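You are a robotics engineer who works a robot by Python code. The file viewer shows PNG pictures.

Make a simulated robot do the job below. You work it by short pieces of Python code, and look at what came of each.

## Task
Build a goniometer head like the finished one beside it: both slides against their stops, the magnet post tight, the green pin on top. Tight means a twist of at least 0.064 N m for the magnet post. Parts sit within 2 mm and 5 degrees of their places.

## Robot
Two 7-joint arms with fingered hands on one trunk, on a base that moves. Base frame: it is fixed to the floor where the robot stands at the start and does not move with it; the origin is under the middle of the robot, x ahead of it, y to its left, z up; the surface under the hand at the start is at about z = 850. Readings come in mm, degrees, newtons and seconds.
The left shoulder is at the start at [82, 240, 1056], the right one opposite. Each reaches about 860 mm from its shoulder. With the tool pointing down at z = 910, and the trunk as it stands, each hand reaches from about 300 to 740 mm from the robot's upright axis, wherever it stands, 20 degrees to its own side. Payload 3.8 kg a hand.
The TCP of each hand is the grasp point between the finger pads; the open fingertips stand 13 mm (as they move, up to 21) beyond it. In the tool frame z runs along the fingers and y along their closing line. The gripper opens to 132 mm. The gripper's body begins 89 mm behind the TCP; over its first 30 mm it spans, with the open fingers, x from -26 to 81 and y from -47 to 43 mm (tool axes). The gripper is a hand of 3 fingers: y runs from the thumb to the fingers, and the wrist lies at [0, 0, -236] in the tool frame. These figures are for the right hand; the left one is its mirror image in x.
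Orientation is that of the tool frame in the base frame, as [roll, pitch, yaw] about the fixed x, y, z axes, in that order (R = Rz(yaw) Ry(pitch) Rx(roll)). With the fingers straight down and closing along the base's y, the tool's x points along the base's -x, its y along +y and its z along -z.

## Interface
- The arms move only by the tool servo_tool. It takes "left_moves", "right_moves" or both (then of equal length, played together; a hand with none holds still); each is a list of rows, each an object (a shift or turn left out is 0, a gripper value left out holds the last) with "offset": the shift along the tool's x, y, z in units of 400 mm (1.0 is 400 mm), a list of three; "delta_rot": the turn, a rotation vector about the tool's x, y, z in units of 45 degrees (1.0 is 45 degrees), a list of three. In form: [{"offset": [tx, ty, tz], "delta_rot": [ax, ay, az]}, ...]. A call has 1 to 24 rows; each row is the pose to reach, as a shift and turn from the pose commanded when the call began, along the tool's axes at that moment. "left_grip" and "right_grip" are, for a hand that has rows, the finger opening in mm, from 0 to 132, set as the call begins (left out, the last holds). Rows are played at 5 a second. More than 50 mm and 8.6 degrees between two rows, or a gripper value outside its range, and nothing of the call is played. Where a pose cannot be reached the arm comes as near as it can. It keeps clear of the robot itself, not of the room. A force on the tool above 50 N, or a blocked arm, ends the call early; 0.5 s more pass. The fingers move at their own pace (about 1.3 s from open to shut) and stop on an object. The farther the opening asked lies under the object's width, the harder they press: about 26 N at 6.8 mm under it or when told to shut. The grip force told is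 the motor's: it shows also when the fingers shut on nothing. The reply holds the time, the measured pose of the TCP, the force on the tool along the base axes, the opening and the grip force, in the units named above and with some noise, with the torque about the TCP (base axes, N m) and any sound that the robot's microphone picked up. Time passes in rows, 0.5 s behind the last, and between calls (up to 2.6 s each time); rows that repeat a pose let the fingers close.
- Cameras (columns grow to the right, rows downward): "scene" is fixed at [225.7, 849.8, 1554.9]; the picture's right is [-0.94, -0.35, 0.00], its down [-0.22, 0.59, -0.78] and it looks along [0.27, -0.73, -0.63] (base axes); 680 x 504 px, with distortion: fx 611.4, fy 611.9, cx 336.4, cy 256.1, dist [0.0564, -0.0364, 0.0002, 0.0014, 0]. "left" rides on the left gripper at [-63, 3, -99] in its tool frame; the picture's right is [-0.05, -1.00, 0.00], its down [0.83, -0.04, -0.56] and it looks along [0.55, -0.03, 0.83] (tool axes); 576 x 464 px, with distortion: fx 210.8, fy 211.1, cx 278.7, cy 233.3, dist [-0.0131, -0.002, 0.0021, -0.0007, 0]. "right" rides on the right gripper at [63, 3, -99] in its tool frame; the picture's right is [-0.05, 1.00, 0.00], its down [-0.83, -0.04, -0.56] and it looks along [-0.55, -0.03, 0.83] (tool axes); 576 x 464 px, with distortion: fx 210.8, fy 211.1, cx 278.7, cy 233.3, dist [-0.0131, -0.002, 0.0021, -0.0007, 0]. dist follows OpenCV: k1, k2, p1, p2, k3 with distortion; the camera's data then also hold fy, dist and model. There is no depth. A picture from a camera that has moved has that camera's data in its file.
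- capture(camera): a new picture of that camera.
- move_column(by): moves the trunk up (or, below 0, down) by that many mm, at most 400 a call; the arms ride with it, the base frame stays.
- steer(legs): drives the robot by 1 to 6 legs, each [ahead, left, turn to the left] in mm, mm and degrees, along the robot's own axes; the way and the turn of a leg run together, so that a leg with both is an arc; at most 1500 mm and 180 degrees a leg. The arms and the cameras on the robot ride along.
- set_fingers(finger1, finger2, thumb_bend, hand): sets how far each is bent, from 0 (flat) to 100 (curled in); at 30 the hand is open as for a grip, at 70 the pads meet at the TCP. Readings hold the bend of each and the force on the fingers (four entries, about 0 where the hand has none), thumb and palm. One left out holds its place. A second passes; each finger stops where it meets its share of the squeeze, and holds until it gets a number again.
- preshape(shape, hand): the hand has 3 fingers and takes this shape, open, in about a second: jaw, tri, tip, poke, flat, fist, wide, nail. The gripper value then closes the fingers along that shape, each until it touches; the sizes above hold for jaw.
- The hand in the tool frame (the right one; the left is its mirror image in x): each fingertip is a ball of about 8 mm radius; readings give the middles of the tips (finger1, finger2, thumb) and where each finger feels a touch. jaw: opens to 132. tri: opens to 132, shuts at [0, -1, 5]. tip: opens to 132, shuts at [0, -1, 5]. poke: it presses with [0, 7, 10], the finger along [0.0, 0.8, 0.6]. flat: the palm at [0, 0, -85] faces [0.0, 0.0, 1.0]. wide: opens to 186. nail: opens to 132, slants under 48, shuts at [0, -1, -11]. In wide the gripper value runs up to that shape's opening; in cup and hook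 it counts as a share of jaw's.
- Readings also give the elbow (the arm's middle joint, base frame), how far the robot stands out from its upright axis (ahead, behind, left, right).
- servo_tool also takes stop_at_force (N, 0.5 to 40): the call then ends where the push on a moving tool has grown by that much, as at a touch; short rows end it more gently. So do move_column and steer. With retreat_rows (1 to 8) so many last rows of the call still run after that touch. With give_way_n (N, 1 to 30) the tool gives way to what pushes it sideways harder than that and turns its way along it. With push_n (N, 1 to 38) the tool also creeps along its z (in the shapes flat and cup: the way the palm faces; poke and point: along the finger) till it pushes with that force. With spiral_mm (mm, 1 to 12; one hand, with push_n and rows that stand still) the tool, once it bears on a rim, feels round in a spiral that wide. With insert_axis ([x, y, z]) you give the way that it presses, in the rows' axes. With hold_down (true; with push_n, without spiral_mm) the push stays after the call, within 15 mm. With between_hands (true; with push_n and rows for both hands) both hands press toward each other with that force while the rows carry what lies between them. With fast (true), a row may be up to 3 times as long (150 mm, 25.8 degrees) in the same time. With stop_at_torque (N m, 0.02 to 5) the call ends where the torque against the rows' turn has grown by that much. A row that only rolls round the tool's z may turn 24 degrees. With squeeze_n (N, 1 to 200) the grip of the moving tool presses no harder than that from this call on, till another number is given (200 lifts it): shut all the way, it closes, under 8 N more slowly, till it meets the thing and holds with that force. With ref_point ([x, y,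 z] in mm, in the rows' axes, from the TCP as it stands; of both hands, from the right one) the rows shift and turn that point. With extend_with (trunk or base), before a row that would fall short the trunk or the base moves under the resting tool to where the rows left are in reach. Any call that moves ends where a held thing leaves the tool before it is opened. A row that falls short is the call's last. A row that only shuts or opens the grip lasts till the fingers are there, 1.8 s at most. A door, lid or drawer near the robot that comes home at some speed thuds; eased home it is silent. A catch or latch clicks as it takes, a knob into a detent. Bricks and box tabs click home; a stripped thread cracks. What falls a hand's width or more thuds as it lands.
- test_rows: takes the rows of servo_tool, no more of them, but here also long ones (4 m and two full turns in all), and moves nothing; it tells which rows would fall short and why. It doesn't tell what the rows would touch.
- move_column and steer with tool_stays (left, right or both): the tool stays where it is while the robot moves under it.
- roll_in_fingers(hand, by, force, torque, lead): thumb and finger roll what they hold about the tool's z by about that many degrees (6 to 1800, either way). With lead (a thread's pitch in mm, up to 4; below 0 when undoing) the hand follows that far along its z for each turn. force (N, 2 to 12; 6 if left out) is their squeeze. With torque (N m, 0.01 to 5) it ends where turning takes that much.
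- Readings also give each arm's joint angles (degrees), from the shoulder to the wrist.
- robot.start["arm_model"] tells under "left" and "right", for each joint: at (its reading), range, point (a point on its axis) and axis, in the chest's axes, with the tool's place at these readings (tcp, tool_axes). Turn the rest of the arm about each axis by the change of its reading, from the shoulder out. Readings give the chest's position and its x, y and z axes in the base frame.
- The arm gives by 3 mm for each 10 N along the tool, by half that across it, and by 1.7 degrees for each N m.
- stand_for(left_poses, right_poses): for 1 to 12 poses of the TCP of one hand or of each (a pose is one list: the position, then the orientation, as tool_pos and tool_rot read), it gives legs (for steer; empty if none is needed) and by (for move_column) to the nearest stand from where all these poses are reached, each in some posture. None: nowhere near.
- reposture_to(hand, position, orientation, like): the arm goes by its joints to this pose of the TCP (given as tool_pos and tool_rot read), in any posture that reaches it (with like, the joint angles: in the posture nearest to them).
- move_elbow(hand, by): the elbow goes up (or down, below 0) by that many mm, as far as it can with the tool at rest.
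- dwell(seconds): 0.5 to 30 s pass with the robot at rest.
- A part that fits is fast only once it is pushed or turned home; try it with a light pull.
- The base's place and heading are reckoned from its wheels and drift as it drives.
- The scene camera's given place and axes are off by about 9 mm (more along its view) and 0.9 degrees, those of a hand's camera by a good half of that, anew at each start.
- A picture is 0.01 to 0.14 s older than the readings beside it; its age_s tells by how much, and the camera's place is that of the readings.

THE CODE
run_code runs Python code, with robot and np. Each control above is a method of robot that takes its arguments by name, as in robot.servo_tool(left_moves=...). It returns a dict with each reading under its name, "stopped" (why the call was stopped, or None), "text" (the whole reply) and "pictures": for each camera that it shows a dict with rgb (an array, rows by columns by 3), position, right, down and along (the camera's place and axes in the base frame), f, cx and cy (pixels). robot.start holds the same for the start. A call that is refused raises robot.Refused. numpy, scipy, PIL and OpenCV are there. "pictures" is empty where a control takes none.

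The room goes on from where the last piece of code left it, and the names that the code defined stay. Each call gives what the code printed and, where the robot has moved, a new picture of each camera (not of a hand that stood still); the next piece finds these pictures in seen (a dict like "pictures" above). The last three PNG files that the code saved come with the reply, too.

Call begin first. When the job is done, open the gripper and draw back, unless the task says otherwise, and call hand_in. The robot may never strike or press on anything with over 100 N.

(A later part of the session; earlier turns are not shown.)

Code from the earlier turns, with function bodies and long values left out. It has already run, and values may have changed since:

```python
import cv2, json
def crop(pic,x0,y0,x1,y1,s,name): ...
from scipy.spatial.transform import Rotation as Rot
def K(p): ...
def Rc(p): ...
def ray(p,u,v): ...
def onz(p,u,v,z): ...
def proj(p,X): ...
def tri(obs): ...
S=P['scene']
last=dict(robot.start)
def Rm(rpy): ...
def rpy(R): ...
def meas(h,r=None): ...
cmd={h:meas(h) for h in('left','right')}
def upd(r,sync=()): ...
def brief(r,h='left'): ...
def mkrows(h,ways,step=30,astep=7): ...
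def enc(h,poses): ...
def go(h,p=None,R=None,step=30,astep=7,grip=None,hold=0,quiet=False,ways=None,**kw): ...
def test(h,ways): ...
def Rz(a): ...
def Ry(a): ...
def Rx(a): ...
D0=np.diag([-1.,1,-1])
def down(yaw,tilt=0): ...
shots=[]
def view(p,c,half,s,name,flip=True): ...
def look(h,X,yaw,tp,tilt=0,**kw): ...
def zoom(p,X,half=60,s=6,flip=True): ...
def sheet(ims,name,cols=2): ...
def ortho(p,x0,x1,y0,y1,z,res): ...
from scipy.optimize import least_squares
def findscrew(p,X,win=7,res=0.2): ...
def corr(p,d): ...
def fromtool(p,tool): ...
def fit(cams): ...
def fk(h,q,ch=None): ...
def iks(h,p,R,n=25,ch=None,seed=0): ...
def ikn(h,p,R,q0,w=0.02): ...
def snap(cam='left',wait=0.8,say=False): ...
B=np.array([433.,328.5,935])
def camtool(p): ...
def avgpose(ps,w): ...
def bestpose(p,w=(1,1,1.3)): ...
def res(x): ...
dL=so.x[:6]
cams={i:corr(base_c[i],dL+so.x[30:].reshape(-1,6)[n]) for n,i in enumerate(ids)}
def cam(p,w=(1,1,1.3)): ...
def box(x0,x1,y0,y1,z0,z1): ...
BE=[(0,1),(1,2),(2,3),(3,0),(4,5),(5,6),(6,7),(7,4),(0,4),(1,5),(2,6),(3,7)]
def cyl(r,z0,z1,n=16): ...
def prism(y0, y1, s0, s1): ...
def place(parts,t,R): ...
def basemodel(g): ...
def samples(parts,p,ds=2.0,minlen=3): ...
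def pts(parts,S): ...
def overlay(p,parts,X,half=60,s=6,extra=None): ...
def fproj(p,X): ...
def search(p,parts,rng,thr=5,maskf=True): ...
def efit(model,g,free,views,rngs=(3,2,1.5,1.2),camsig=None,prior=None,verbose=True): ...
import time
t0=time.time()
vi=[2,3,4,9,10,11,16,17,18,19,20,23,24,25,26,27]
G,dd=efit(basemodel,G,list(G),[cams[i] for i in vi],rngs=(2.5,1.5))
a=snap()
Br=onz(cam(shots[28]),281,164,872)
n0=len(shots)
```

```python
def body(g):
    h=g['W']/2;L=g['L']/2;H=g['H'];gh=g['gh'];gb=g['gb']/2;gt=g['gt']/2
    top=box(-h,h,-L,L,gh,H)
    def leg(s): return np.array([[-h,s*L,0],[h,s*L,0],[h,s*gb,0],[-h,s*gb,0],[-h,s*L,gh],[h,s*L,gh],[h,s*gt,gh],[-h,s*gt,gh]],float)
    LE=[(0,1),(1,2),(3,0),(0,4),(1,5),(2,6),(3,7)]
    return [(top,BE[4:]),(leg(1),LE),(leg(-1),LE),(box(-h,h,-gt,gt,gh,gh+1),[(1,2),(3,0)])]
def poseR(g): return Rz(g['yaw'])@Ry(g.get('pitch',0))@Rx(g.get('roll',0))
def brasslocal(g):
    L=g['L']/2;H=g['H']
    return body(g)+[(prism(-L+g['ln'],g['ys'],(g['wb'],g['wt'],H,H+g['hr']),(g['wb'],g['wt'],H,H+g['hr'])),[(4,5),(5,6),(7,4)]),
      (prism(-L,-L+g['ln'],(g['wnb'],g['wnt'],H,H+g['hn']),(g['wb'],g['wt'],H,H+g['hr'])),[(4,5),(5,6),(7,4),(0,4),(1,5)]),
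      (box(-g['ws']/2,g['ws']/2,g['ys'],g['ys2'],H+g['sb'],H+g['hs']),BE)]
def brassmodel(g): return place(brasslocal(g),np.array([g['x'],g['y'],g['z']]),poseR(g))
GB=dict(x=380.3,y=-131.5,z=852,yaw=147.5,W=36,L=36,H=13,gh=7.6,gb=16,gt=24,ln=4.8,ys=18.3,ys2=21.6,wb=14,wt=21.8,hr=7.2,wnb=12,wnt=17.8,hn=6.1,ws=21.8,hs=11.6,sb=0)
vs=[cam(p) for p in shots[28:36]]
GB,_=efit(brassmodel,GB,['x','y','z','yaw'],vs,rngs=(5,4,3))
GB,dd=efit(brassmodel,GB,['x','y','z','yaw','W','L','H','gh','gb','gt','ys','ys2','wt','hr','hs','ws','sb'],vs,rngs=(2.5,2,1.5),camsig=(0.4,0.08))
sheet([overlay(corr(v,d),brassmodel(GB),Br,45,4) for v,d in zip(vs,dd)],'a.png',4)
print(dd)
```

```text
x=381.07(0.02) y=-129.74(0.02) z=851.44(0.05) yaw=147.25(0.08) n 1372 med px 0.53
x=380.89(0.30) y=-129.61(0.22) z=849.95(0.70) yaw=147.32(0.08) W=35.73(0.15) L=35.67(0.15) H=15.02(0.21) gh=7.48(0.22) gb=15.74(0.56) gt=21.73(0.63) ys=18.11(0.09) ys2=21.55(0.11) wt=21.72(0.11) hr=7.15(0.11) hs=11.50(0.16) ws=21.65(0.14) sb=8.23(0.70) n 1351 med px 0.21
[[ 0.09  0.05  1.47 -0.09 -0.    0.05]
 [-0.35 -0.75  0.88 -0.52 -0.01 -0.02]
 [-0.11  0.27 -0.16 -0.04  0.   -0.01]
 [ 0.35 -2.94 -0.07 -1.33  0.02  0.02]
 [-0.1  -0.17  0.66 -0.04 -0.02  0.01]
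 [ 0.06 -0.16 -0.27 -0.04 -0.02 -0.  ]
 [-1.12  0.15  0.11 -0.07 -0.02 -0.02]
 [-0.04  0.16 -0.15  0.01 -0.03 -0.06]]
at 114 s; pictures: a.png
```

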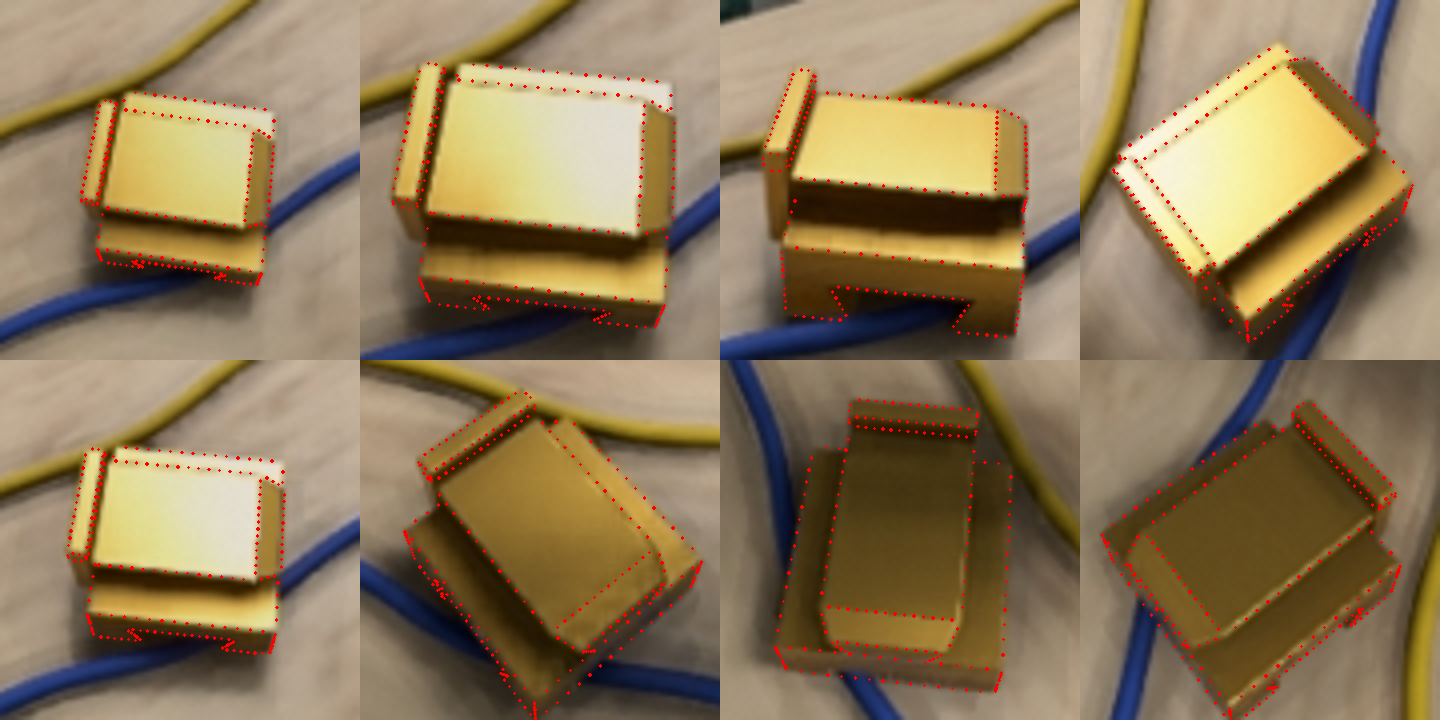

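```python
def efit(model,g,free,views,rngs=(3,2,1.5,1.2),camsig=None,prior=None,verbose=True):
    g=dict(g); nv=len(views); dd=np.zeros((nv,6))
    for rng in rngs:
        parts=model(g); ms=[search(corr(v,dd[n]),parts,rng) for n,v in enumerate(views)]
        x0=np.array([g[k] for k in free],float); ne=sum(len(m[0]) for m in ms); c=max(1,rng/1.5)
        def res(x):
            gg=dict(g); gg.update(zip(free,x)); parts=model(gg); out=[]
            d=x[len(free):].reshape(-1,6) if camsig else dd
            for n,(v,(S,uv,nn)) in enumerate(zip(views,ms)):
                if len(S):
                    r=((fproj(corr(v,d[n]),pts(parts,S)[0])-uv)*nn).sum(1)/0.4
                    out.append(0.6*np.sign(r)*c*np.sqrt(np.log1p((r/c)**2)))
            if camsig: out.append((d/np.array([camsig[0]]*3+[camsig[1]]*3)).ravel())
            out.append((x[:len(free)]-x0)/3)
            if prior: out.append(np.array([(gg[k]-m)/s for k,(m,s) in prior.items()]))
            return np.concatenate(out)
        s=least_squares(res,np.r_[x0,dd.ravel()] if camsig else x0,max_nfev=15,x_scale=1.0)
        g.update(zip(free,s.x[:len(free)].tolist()))
        if camsig: dd=s.x[len(free):].reshape(-1,6)
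    sd=np.sqrt(np.diag(np.linalg.pinv(s.jac.T@s.jac)))
    if verbose: print(' '.join('%s=%.2f(%.2f)'%(k,g[k],e) for k,e in zip(free,sd)),'n',ne,'med px',round(float(np.median(np.abs(s.fun[:ne]))*.4/.6),2))
    return g,dd
GB.update(sb=0,gb=15.7,gt=23.3)
GB,dd=efit(brassmodel,GB,['x','y','z','yaw','W','L','H','gh','gb','gt','ys','ys2','wt','hr','hs','ws'],vs,rngs=(2.5,2,1.5),camsig=(0.45,0.08)); print(dd)
yawg=GB['yaw']-180
Cg=np.array([GB['x'],GB['y'],0])+Rz(GB['yaw'])@np.array([0,1.4,0])
go('left',[Cg[0],Cg[1],925],down(40),quiet=True)
r=go('left',[Cg[0],Cg[1],905],down(yawg),grip=54,hold=3); print(r['left_fingertips']); a=snap()
overlay(cam(a),brassmodel(GB),Br,90,5).save('a.png')
```

```text
x=381.25(0.22) y=-129.83(0.18) z=849.86(0.56) yaw=147.26(0.11) W=35.79(0.13) L=35.76(0.14) H=14.96(0.27) gh=7.45(0.29) gb=15.04(0.79) gt=22.81(0.83) ys=18.16(0.09) ys2=21.60(0.10) wt=21.70(0.11) hr=7.23(0.14) hs=11.54(0.20) ws=21.61(0.16) n 1334 med px 0.22
[[ 0.14  0.19  0.33 -0.04  0.01  0.02]
 [-0.31  0.08  0.43 -0.03 -0.02 -0.01]
 [-0.06  0.01 -0.39  0.    0.   -0.01]
 [ 0.11  0.05 -0.08 -0.03  0.02  0.  ]
 [-0.08 -0.31  0.05  0.01 -0.01  0.  ]
 [ 0.29 -0.32 -0.33  0.01  0.01  0.01]
 [-0.62  0.24  0.09 -0.03 -0.05 -0.01]
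 [ 0.14  0.34 -0.06 -0.01 -0.   -0.01]]
t 118.9 stop None pos [380.6, -131.7, 905.1] rot [-179.9, -0.1, 147.1] F [0.7, 0.0, 0.0] T [0.0, -0.04, 0.02] open 52.6 gf 0.2 q [129.9, 21.8, -76.7, 92.7, -77.8, 88.1, -24.0]
   > left joints allow a turn about the tool's z of: [150.0, -220.0]
[[-12.0, 34.3, 6.3], [12.2, 34.0, 5.9], [0.0, -36.4, 5.2]]
shot 36 [ 380.7 -131.7  905.2] err [ 0.2  -0.69  0.2 ] mount [-63.12   3.25 -99.12] [-25.89  27.34 -90.06]
at 120 s; pictures: scene, left, a.png
```

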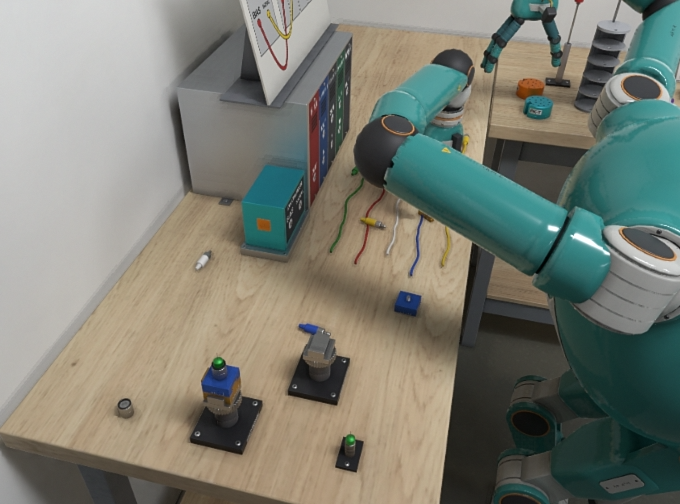

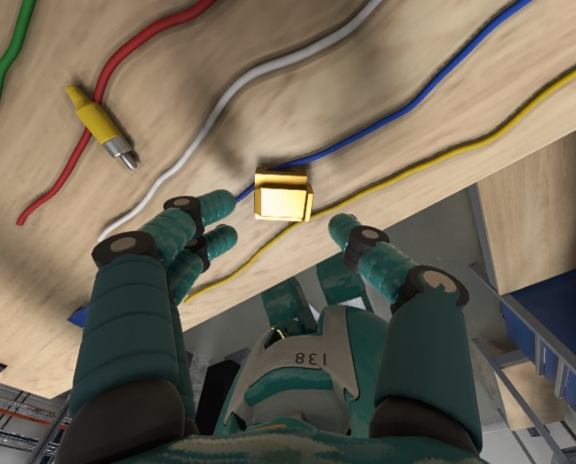

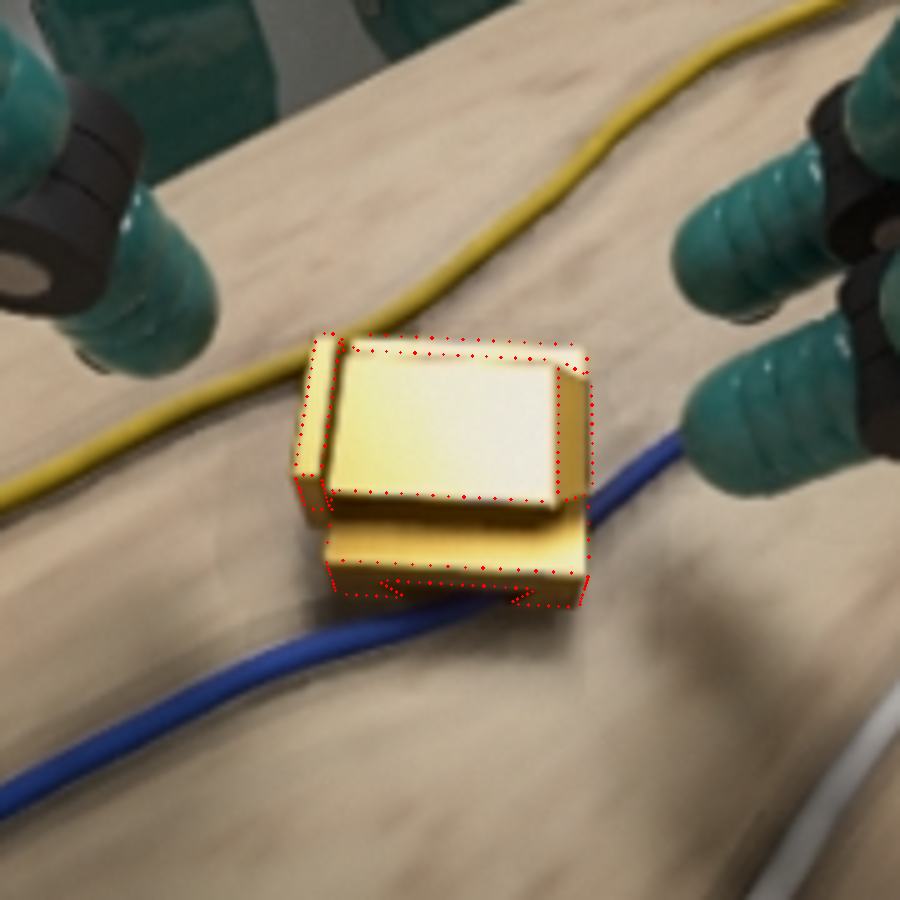

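```python
GB['sb']=-3
vs=[cam(p) for p in shots[28:37]]
GB,dd=efit(brassmodel,GB,['x','y','z','yaw','sb'],vs,rngs=(2,1.5),camsig=(0.45,0.08))
overlay(corr(vs[2],dd[2]),brassmodel(GB),Br,40,10).save('b.png')
Cg=np.array([GB['x'],GB['y'],0])+Rz(GB['yaw'])@np.array([0,1.0,0])
go('left',[Cg[0],Cg[1],885],down(yawg),quiet=True)
r=go('left',[Cg[0],Cg[1],867.8],step=5,stop_at_force=4); a=snap()
overlay(cam(a),brassmodel(GB),Br,80,6).save('a.png')
```

```text
x=381.26(0.17) y=-129.92(0.17) z=849.87(0.20) yaw=147.31(0.10) sb=-6.86(0.50) n 1555 med px 0.2
t 121.6 stop None pos [381.1, -130.4, 867.0] rot [-179.9, -0.2, 147.2] F [-0.2, -0.5, -0.1] T [0.0, -0.01, 0.01] open 52.6 gf 0.1 q [126.7, 20.8, -79.4, 93.7, -81.3, 85.2, -23.1]
   > left joints allow a turn about the tool's z of: [150.0, -200.0]
shot 37 [ 381.1 -130.4  867.1] err [ 0.38  0.36 -0.7 ] mount [ -62.54    2.29 -100.32] [-25.81  27.24 -89.98]
at 122 s; pictures: scene, left, b.png, a.png
```

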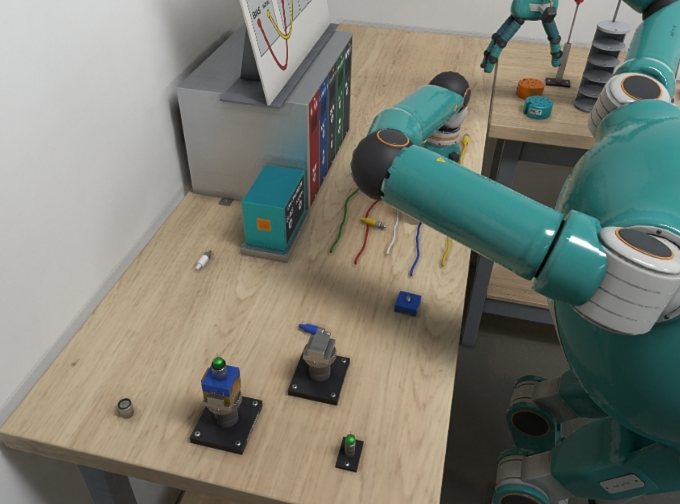

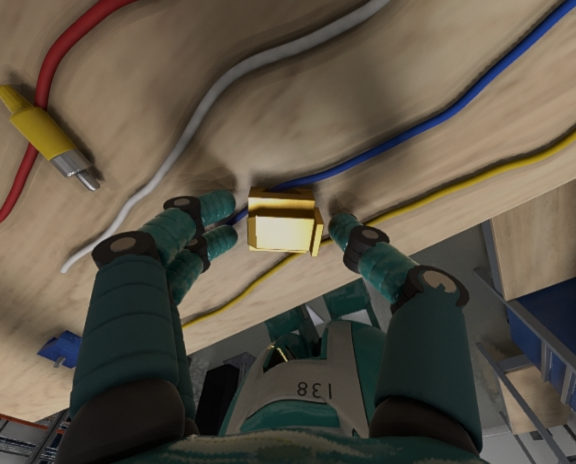

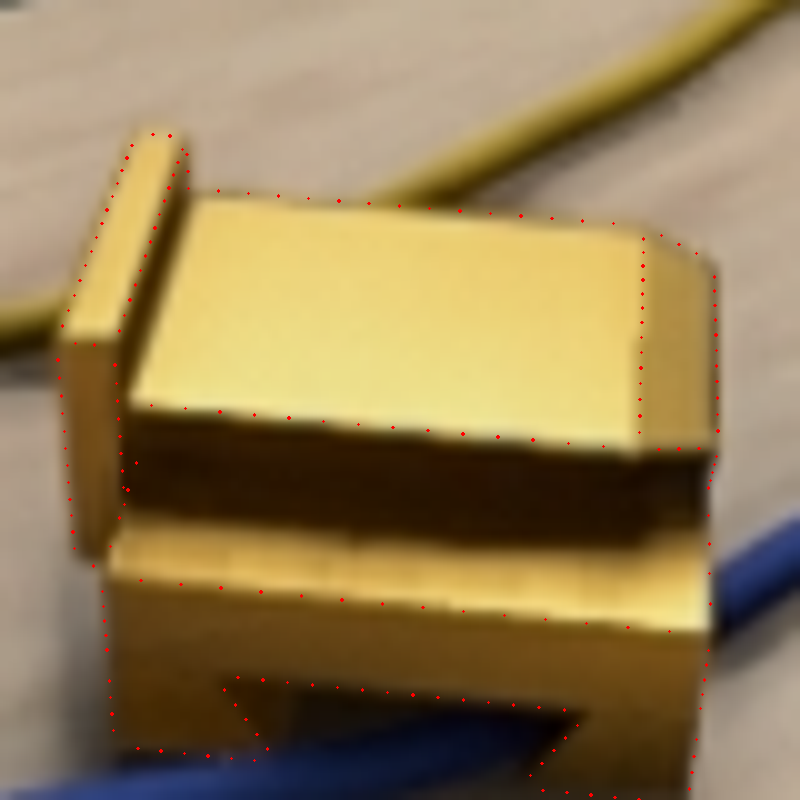

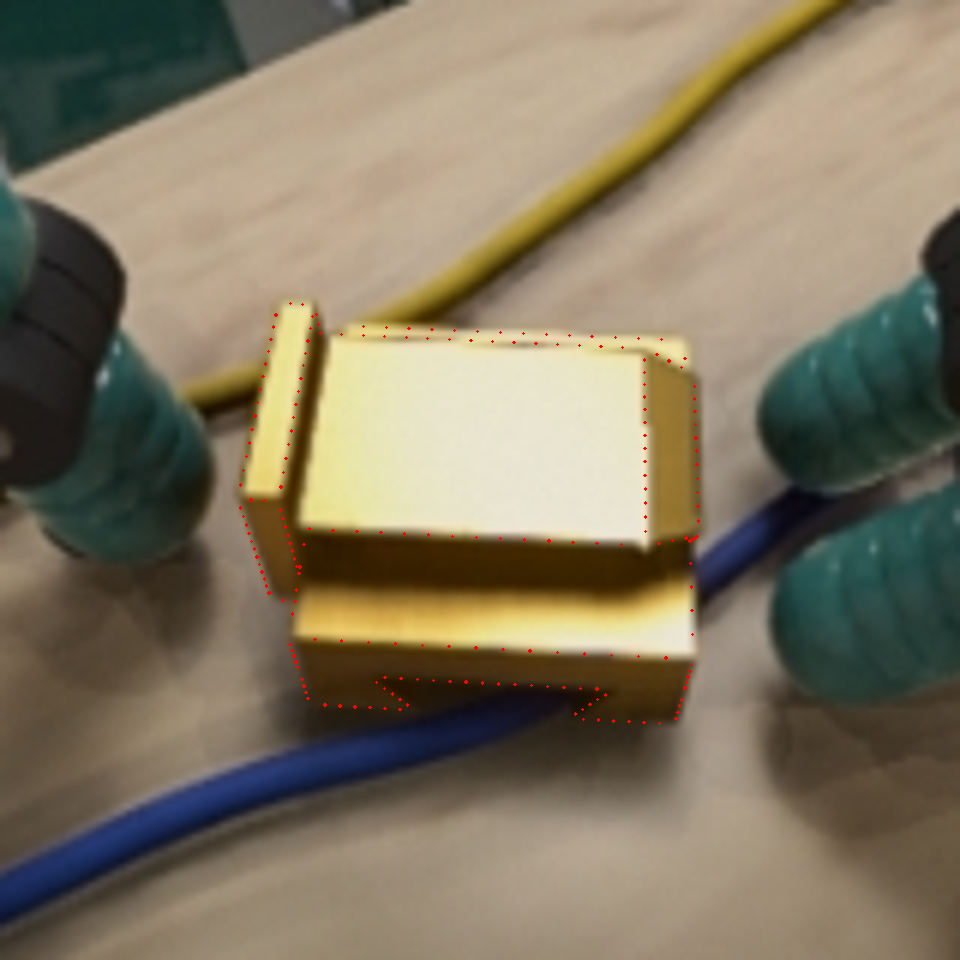

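```python
p=cmd['left'][0]+Rz(GB['yaw'])@np.array([0,0.8,0])
go('left',p,quiet=True)
r=go('left',grip=0,hold=5,squeeze_n=8); print(r['left_fingertips'],r['left_finger forces'])
r=go('left',grip=0,hold=3,squeeze_n=200); print(r['left_fingertips'],r['left_finger forces'])
r=go('left',p+[0,0,30],step=8); a=snap()
overlay(cam(a),None,Br+[0,0,30],80,6).save('a.png')
```

```text
t 125.1 stop None pos [379.2, -131.7, 866.8] rot [-179.9, -0.1, 147.1] F [-0.6, 0.4, 0.9] T [0.01, -0.01, -0.01] open 36.1 gf 8.0 q [126.7, 20.7, -79.4, 93.8, -81.4, 85.2, -22.9]
   > left joints allow a turn about the tool's z of: [150.0, -200.0]
[[-11.9, 25.9, 4.8], [12.2, 25.9, 4.7], [-0.4, -27.1, 3.9]] [3.5, 3.5, 0.0, 0.0, 7.0, 0.1]
t 126.0 stop None pos [379.3, -131.7, 866.8] rot [-179.9, 0.0, 147.2] F [0.6, 0.7, 0.7] T [-0.02, 0.04, 0.02] open 35.0 gf 26.0 q [126.7, 20.7, -79.4, 93.8, -81.4, 85.2, -22.9]
   > left joints allow a turn about the tool's z of: [150.0, -200.0]
[[-11.9, 25.9, 4.8], [12.2, 25.9, 4.7], [-0.1, -24.6, 4.0]] [11.8, 11.8, 0.0, 0.0, 23.6, 0.0]
t 127.3 stop None pos [380.5, -130.6, 898.4] rot [-179.9, 0.0, 147.2] F [-0.1, -0.4, -2.1] T [0.01, -0.02, -0.01] open 35.0 gf 26.1 q [129.1, 21.6, -77.0, 93.1, -78.7, 87.7, -23.5]
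   > left joints allow a turn about the tool's z of: [150.0, -220.0]
shot 38 [ 380.5 -130.7  898.8] err [0.22 0.73 1.  ] mount [-62.92   2.43 -98.1 ] [-26.04  27.25 -89.94]
at 128 s; pictures: scene, left, a.png
```

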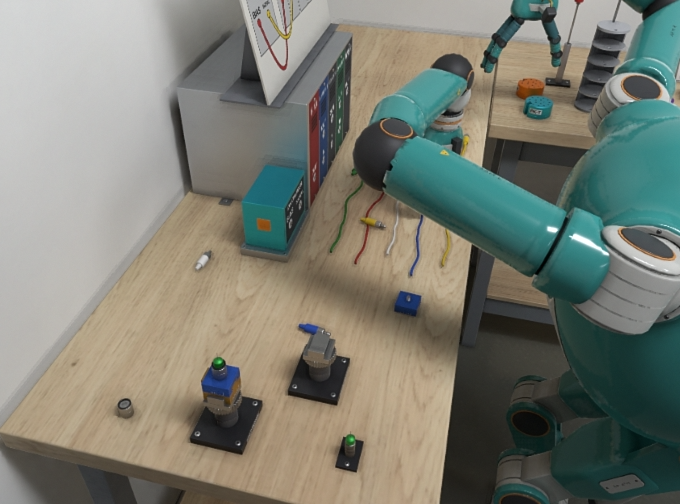

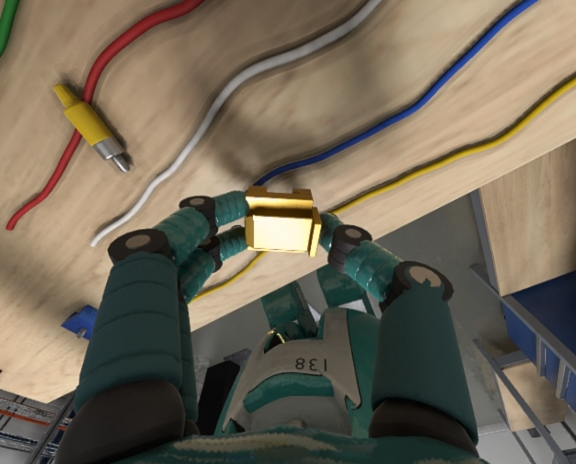

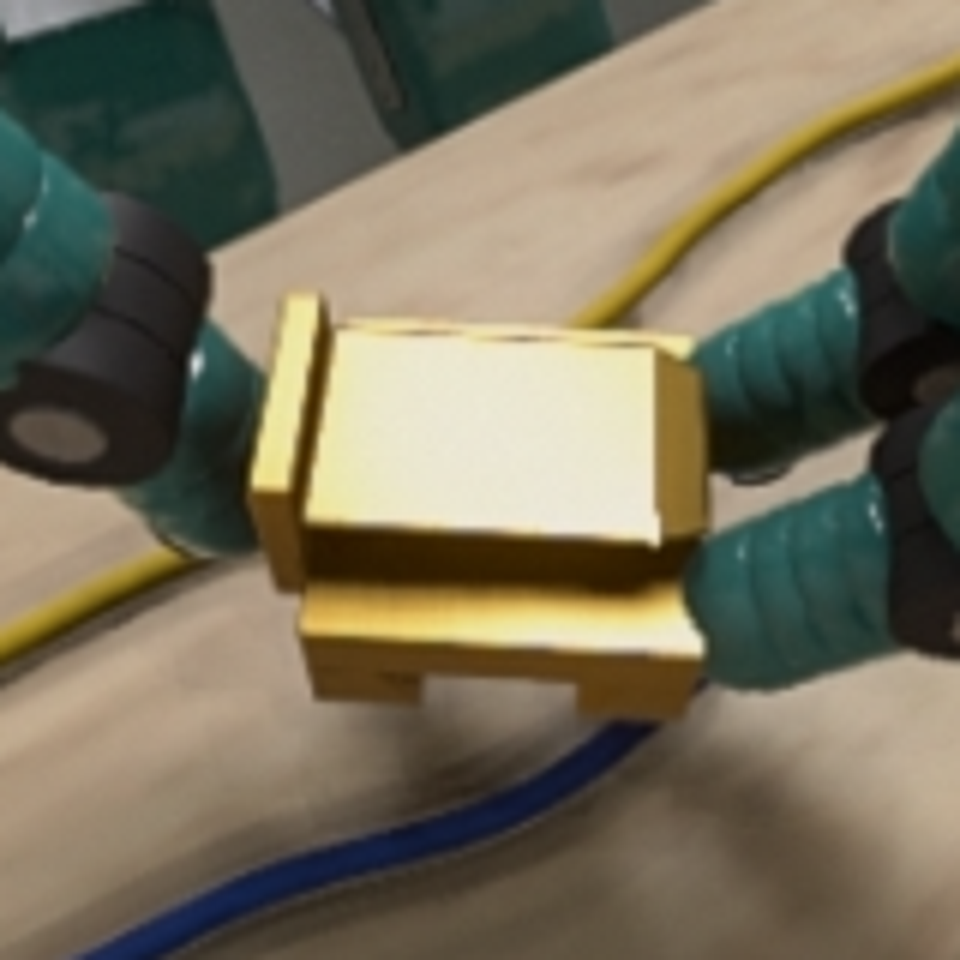

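```python
def handview(p): return corr(fromtool(p,(np.zeros(3),D0)),dL)   # level frame at the TCP, tool yaw 0
HB=dict(GB); HB.update(x=0,y=1.5,z=-17.3,yaw=180,pitch=0,roll=0)
F6=['x','y','z','yaw','pitch','roll']
HB,_=efit(brassmodel,HB,['x','y','z','yaw'],[handview(shots[38])],rngs=(3,2))
HB,_=efit(brassmodel,HB,F6,[handview(shots[38])],rngs=(2,1.5,1.2))
RB=Rz(G['yaw']); OB=np.array([G['x'],G['y'],G['zs']])
pre=OB+RB@np.array([0,-50,17.3])
go('left',ways=[([380,-130,985],None),([400,80,1000],down(20)),([pre[0],pre[1]-20,990],down(96.76))],step=25)
go('left',pre+[0,0,0],step=12); a=snap()
HB,_=efit(brassmodel,HB,F6,[handview(a)],rngs=(2,1.5,1.2))
G2,_=efit(basemodel,G,['x','y','zs','yaw'],[cam(a)],rngs=(2,1.5,1.2))
sheet([overlay(handview(a),brassmodel(HB),[15,0,-17],80,5),overlay(cam(a),basemodel(G2),pre+RB@[0,25,-17],80,5)],'a.png')
```

```text
x=0.30(0.13) y=2.39(0.06) z=-17.25(0.23) yaw=179.89(0.26) n 163 med px 0.2
x=0.43(0.18) y=2.45(0.22) z=-17.20(0.23) yaw=179.70(0.44) pitch=0.37(0.34) roll=-0.13(0.62) n 160 med px 0.19
t 133.7 stop None pos [438.6, 259.4, 990.1] rot [-180.0, 0.3, -83.1] F [-1.2, 0.2, -1.9] T [0.03, 0.03, 0.01] open 35.1 gf 25.5 q [133.4, 88.9, -83.1, 115.6, -66.2, 95.6, 63.2]
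   > left joints allow a turn about the tool's z of: [240.0, -110.0]
t 135.1 stop None pos [438.5, 279.2, 936.5] rot [180.0, -0.1, -83.3] F [-1.0, 0.0, -1.9] T [-0.02, -0.04, -0.01] open 35.1 gf 25.9 q [126.5, 92.5, -85.0, 119.5, -71.6, 88.8, 60.6]
   > left joints allow a turn about the tool's z of: [230.0, -110.0]
shot 39 [438.3 279.2 936.6] err [-0.34 -0.31  0.47] mount [-62.56   4.31 -98.21] [-25.9   27.34 -90.05]
x=0.43(0.18) y=2.15(0.23) z=-17.26(0.25) yaw=179.82(0.47) pitch=-0.48(0.32) roll=0.55(0.68) n 144 med px 0.19
x=433.14(0.06) y=329.25(0.05) zs=918.82(0.27) yaw=6.84(0.15) n 172 med px 0.26
at 136 s; pictures: scene, left, a.png
```

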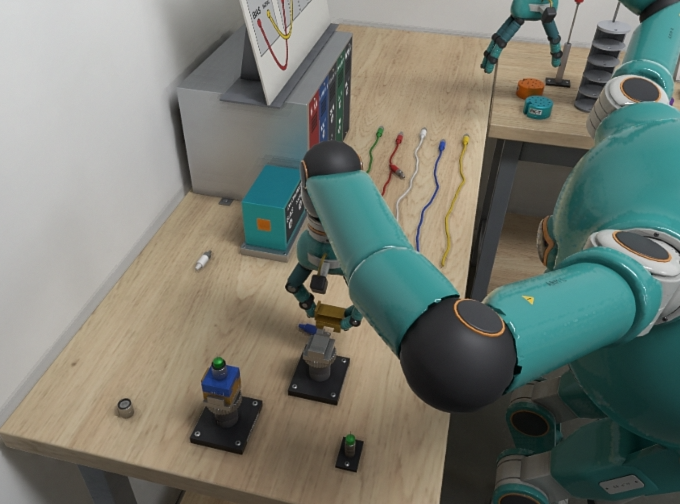

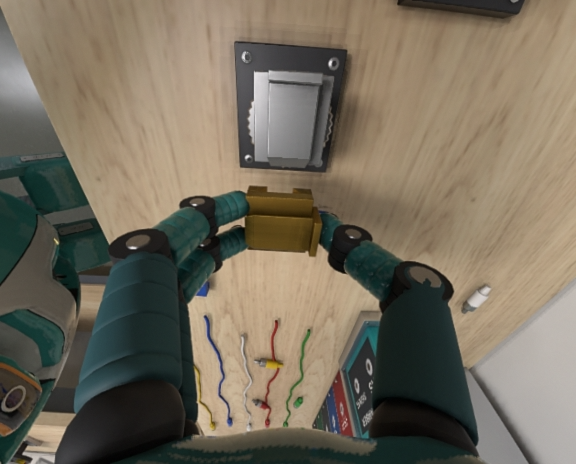

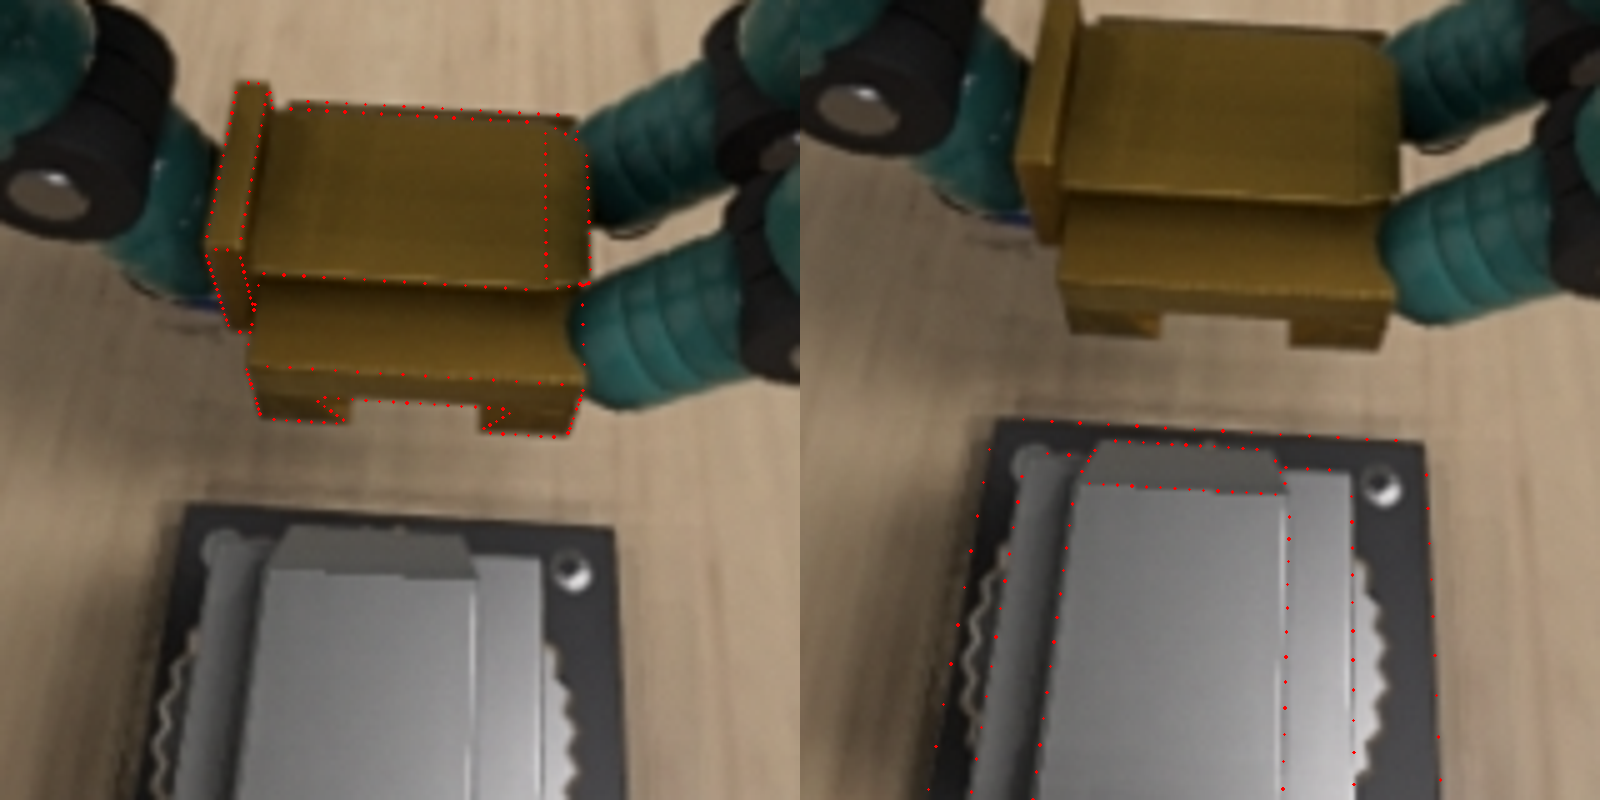

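```python
def relpose(a,hmodel,H,tmodel,T,tz='zs',free=F6,prior=None):
    H2,_=efit(hmodel,H,free,[handview(a)],rngs=(2,1.5,1.2),prior=prior,verbose=False)
    T2,_=efit(tmodel,T,['x','y',tz,'yaw'],[cam(a)],rngs=(2.5,1.5,1.2),prior={tz:(T[tz],0.5),'yaw':(T['yaw'],0.2)},verbose=False)
    tp,tR=bestpose(a); Rl=tR@D0.T
    pos=tp+Rl@np.array([H2['x'],H2['y'],H2['z']]); R=Rl@poseR(H2); Rt=Rz(T2['yaw'])
    rel=Rt.T@(pos-np.array([T2['x'],T2['y'],T2[tz]])); rv=np.degrees(Rot.from_matrix(Rt.T@R@Rz(90)).as_rotvec())
    print('hand',[round(H2[k],2) for k in F6],'tgt',[round(T2[k],2) for k in('x','y',tz,'yaw')],'REL',rel,rv)
    return rel,rv,H2,T2
pr={'pitch':(0,.5),'roll':(0,.5),'yaw':(179.9,.5)}
rel,rv,HB,G2=relpose(a,brassmodel,HB,basemodel,G,prior=pr)
p=cmd['left'][0]+RB@(np.array([0,-39,0.8])-rel)
go('left',p,step=5,stop_at_force=4); a=snap()
rel,rv,HB,G2=relpose(a,brassmodel,HB,basemodel,G,prior=pr)
sheet([overlay(handview(a),brassmodel(HB),[15,0,-17],70,6),overlay(cam(a),basemodel(G2),OB+RB@[0,-20,0],70,6)],'a.png')
```

```text
hand [0.5, 2.26, -17.23, 179.71, -0.31, 0.23] tgt [433.15, 329.24, 918.74, 6.78] REL [ -3.22 -49.78   0.13] [-0.39 -0.23 -0.33]
t 136.8 stop None pos [439.9, 290.8, 935.6] rot [180.0, -0.1, -83.3] F [0.1, -0.6, -2.1] T [0.0, 0.01, -0.03] open 35.1 gf 25.9 q [125.9, 93.8, -84.8, 118.6, -71.7, 89.2, 58.5]
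   > left joints allow a turn about the tool's z of: [230.0, -110.0]
shot 40 [440.  290.6 936. ] err [-0.57  0.   -0.8 ] mount [ -61.43    2.43 -101.51] [-25.82  27.29 -89.99]
hand [0.49, 2.26, -17.22, 179.75, -0.34, 0.21] tgt [433.22, 328.94, 918.74, 6.79] REL [  0.42 -38.79   1.02] [-0.4  -0.23 -0.32]
at 138 s; pictures: scene, left, a.png
```

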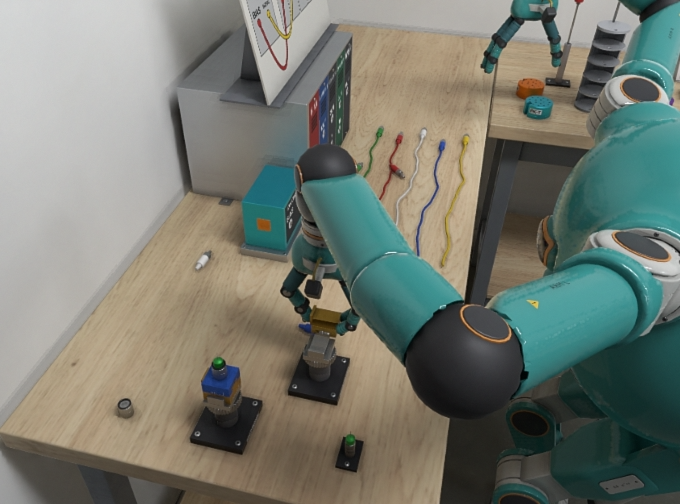

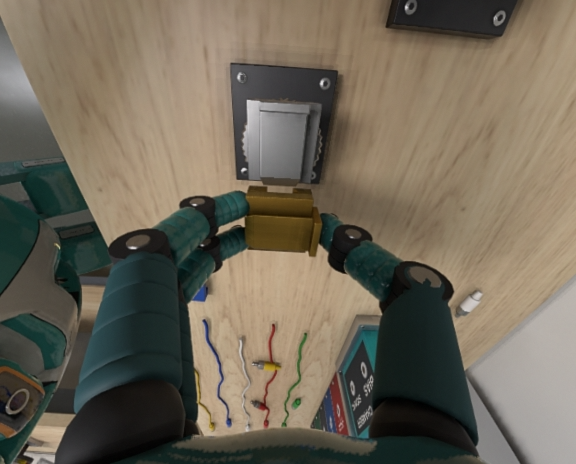

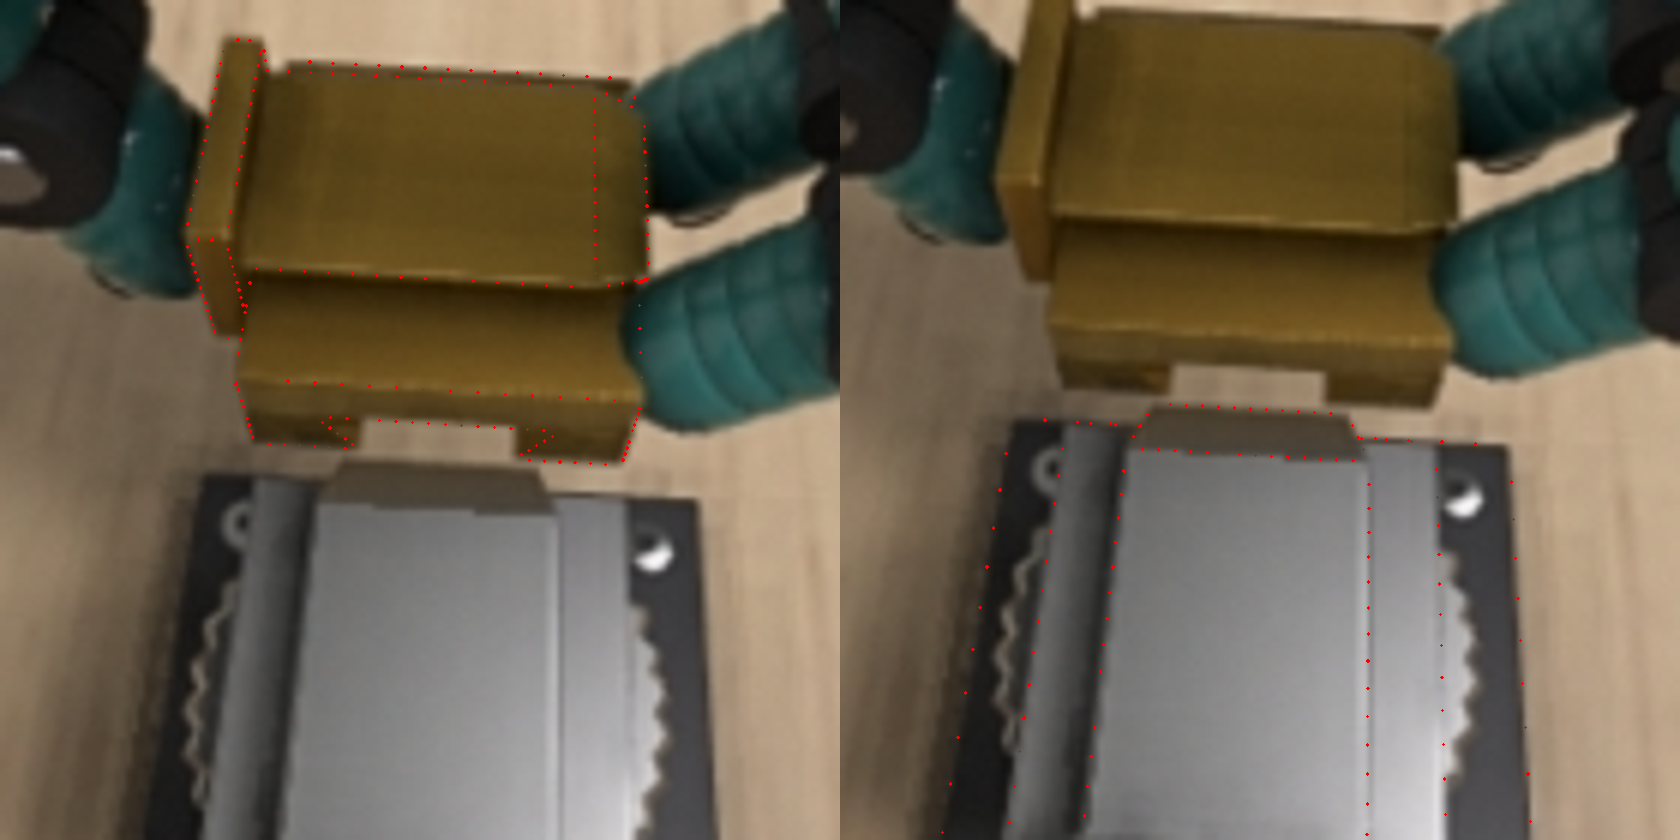

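```python
def status(a,hm,H,tm,T,tz='zs',name='a.png'):
    rel,rv,H2,T2=relpose(a,hm,H,tm,T,tz,prior=pr)
    sheet([overlay(handview(a),hm(H2),[15,0,-17],70,6),overlay(cam(a),tm(T2),np.array([T2['x'],T2['y'],T2[tz]]),70,6)],name)
    print('F(mean)',last['left_wrist_force'],last['left_torque'])
    return rel,H2
p=cmd['left'][0]+RB@np.array([-0.3,6,-0.1])
go('left',p,step=1.5,stop_at_force=5); a=snap()
rel,HB=status(a,brassmodel,HB,basemodel,G)
```

```text
t 138.9 stop None pos [439.2, 293.2, 937.9] rot [180.0, -0.4, -83.4] F [-0.8, -4.2, -1.3] T [-0.05, -0.01, 0.06] open 35.1 gf 25.6 q [125.7, 94.5, -84.7, 118.5, -71.6, 89.2, 57.7]
   > left joints allow a turn about the tool's z of: [230.0, -110.0]
shot 41 [439.2 293.2 937.9] err [-0.36 -3.32  1.2 ] mount [-63.14   3.01 -99.52] [-25.96  27.3  -89.98]
hand [0.43, 2.36, -16.74, 179.98, -1.03, 0.1] tgt [432.53, 329.6, 918.97, 6.8] REL [  0.27 -35.16   1.81] [-1.17 -0.09 -0.1 ]
F(mean) [-0.7, -4.6, -1.7] [-0.07, 0.01, 0.05]
at 140 s; pictures: scene, left, a.png
```

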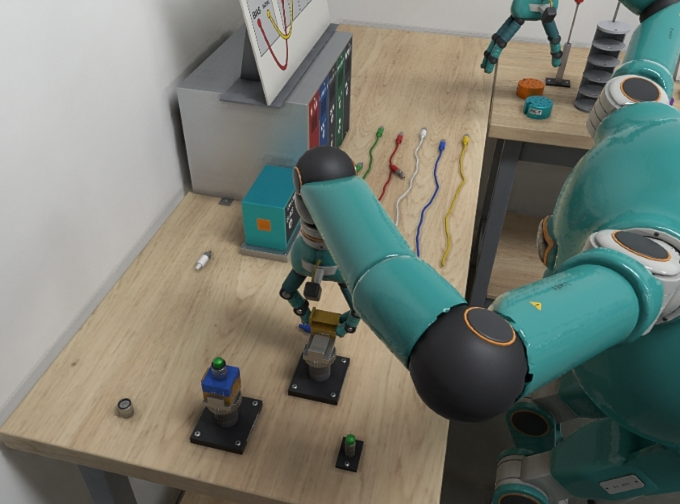

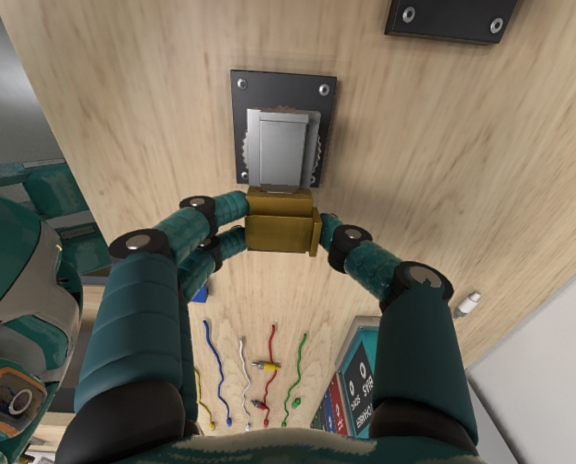

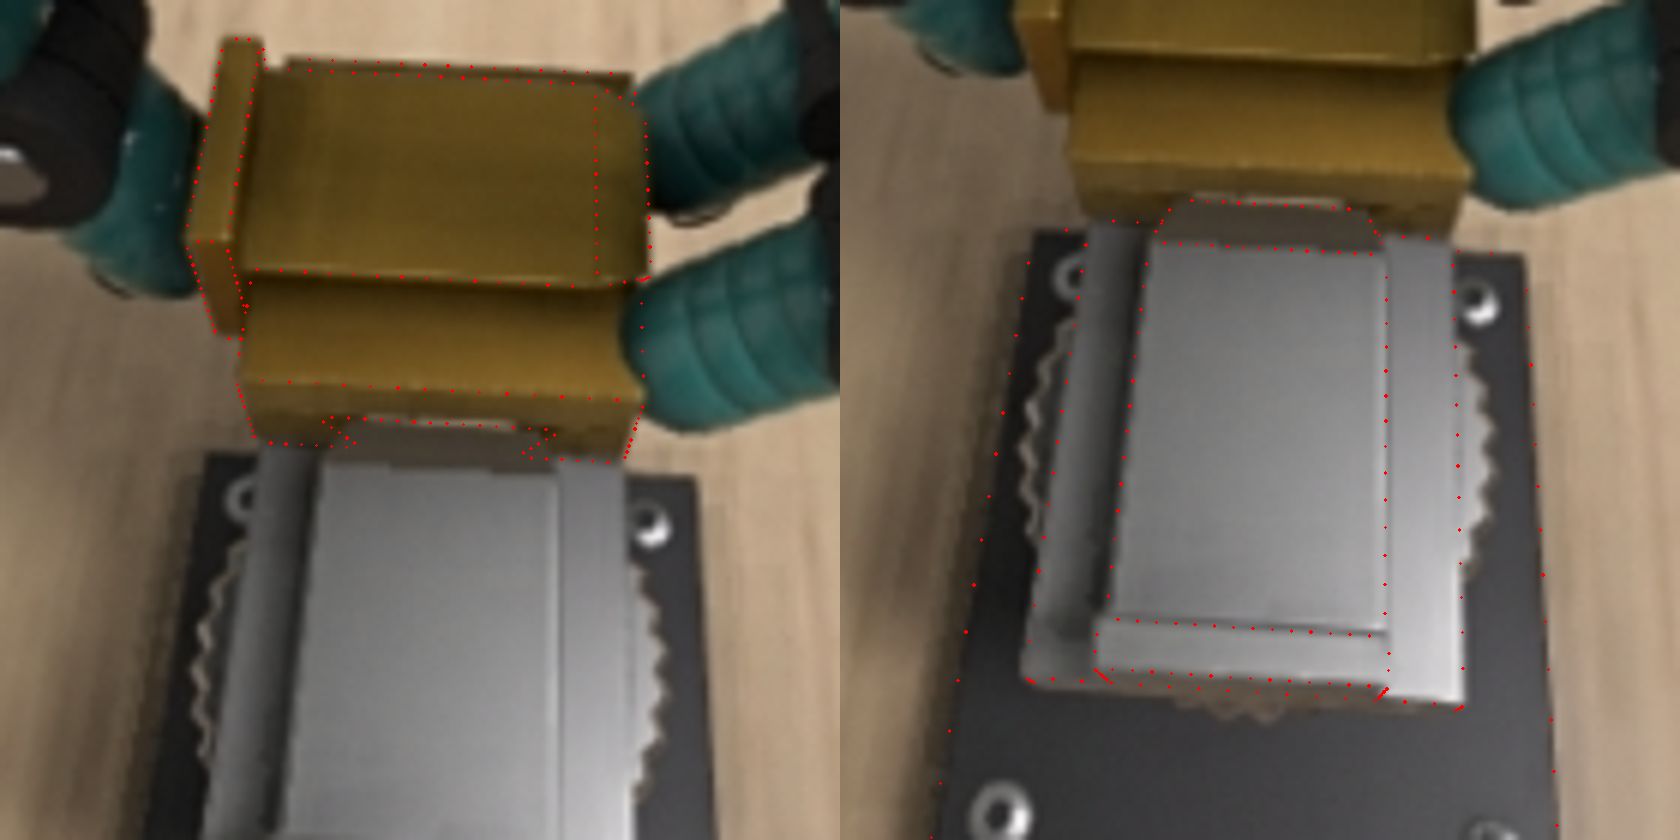

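```python
def fmean(t=3):
    r=upd(robot.dwell(seconds=t)); F,T=np.array(r['left_wrist_force']),np.array(r['left_torque']); print('mean F',F,'T',T,'pos',r['left_tool_pos'],r['left_tool_rot']); return F,T
F1,T1=fmean(5)
pc=cmd['left'][0].copy(); print('cmd',pc)
go('left',pc+RB@[0,-8,0],step=3,quiet=True)
F0,T0=fmean(5)
print(RB.T@(F1-F0),RB.T@(T1-T0))
go('left',pc+RB@[0,-8,11],step=6,quiet=True)
go('left',pc+RB@[0,25,10],step=10,quiet=True,stop_at_force=4); a=snap()
rel,rv,H2,T2=relpose(a,brassmodel,HB,basemodel,G,prior=pr)
zc=cmd['left'][0].copy()
for dz in (9,8.5,8,7.5,7,6.5,6,5.5,5):
    go('left',[zc[0],zc[1],pc[2]+dz],quiet=True,stop_at_force=6); print(dz,end=' '); F,T=fmean(1.0)
    if F[2]-F0[2]>3.5: break
```

```text
mean F [-0.5 -4.6  0.3] T [-0.05 -0.01  0.05] pos [439.2, 293.3, 938.0] [-180.0, -0.2, -83.3]
cmd [439.56 296.52 936.7 ]
mean F [ 0.9  0.3 -0.7] T [-0.02  0.02 -0.01] pos [440.4, 288.2, 935.9] [-179.9, 0.0, -83.3]
[-1.97 -4.7   1.  ] [-0.03 -0.03  0.06]
shot 42 [436.2 321.1 945.3] err [-0.42 -0.25 -1.4 ] mount [ -62.07    2.8  -100.21] [-26.1   27.33 -90.11]
hand [0.68, 1.42, -17.17, 180.16, -0.0, -0.02] tgt [432.92, 329.49, 919.06, 6.73] REL [ 1.12 -8.26  9.95] [-0.06  0.    0.18]
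9 mean F [ 0.  -0.6 -1.6] T [0.   0.02 0.  ] pos [436.4, 321.3, 945.4] [-179.9, 0.0, -83.3]
8.5 mean F [-0.1  0.1 -2. ] T [ 0.02 -0.04 -0.01] pos [436.5, 321.7, 944.7] [-179.9, 0.0, -83.3]
8 mean F [-0.4 -0.3 -2.1] T [-0.01  0.    0.07] pos [436.5, 321.6, 944.7] [-179.9, 0.0, -83.3]
7.5 mean F [ 0.2 -0.7 -0.9] T [-0.01  0.    0.03] pos [437.3, 321.6, 944.3] [-179.9, 0.0, -83.3]
7 mean F [ 0.3 -0.2 -0.2] T [0.   0.01 0.02] pos [437.5, 321.6, 944.1] [-179.9, 0.0, -83.3]
6.5 mean F [ 0.3  0.5 -0.5] T [0.   0.03 0.01] pos [437.5, 321.6, 944.1] [-179.9, 0.0, -83.3]
6 mean F [ 0.2 -0.6  2.9] T [-0.03  0.   -0.03] pos [437.7, 322.7, 944.0] [-179.8, 0.0, -83.3]
at 164 s; pictures: scene, left
```

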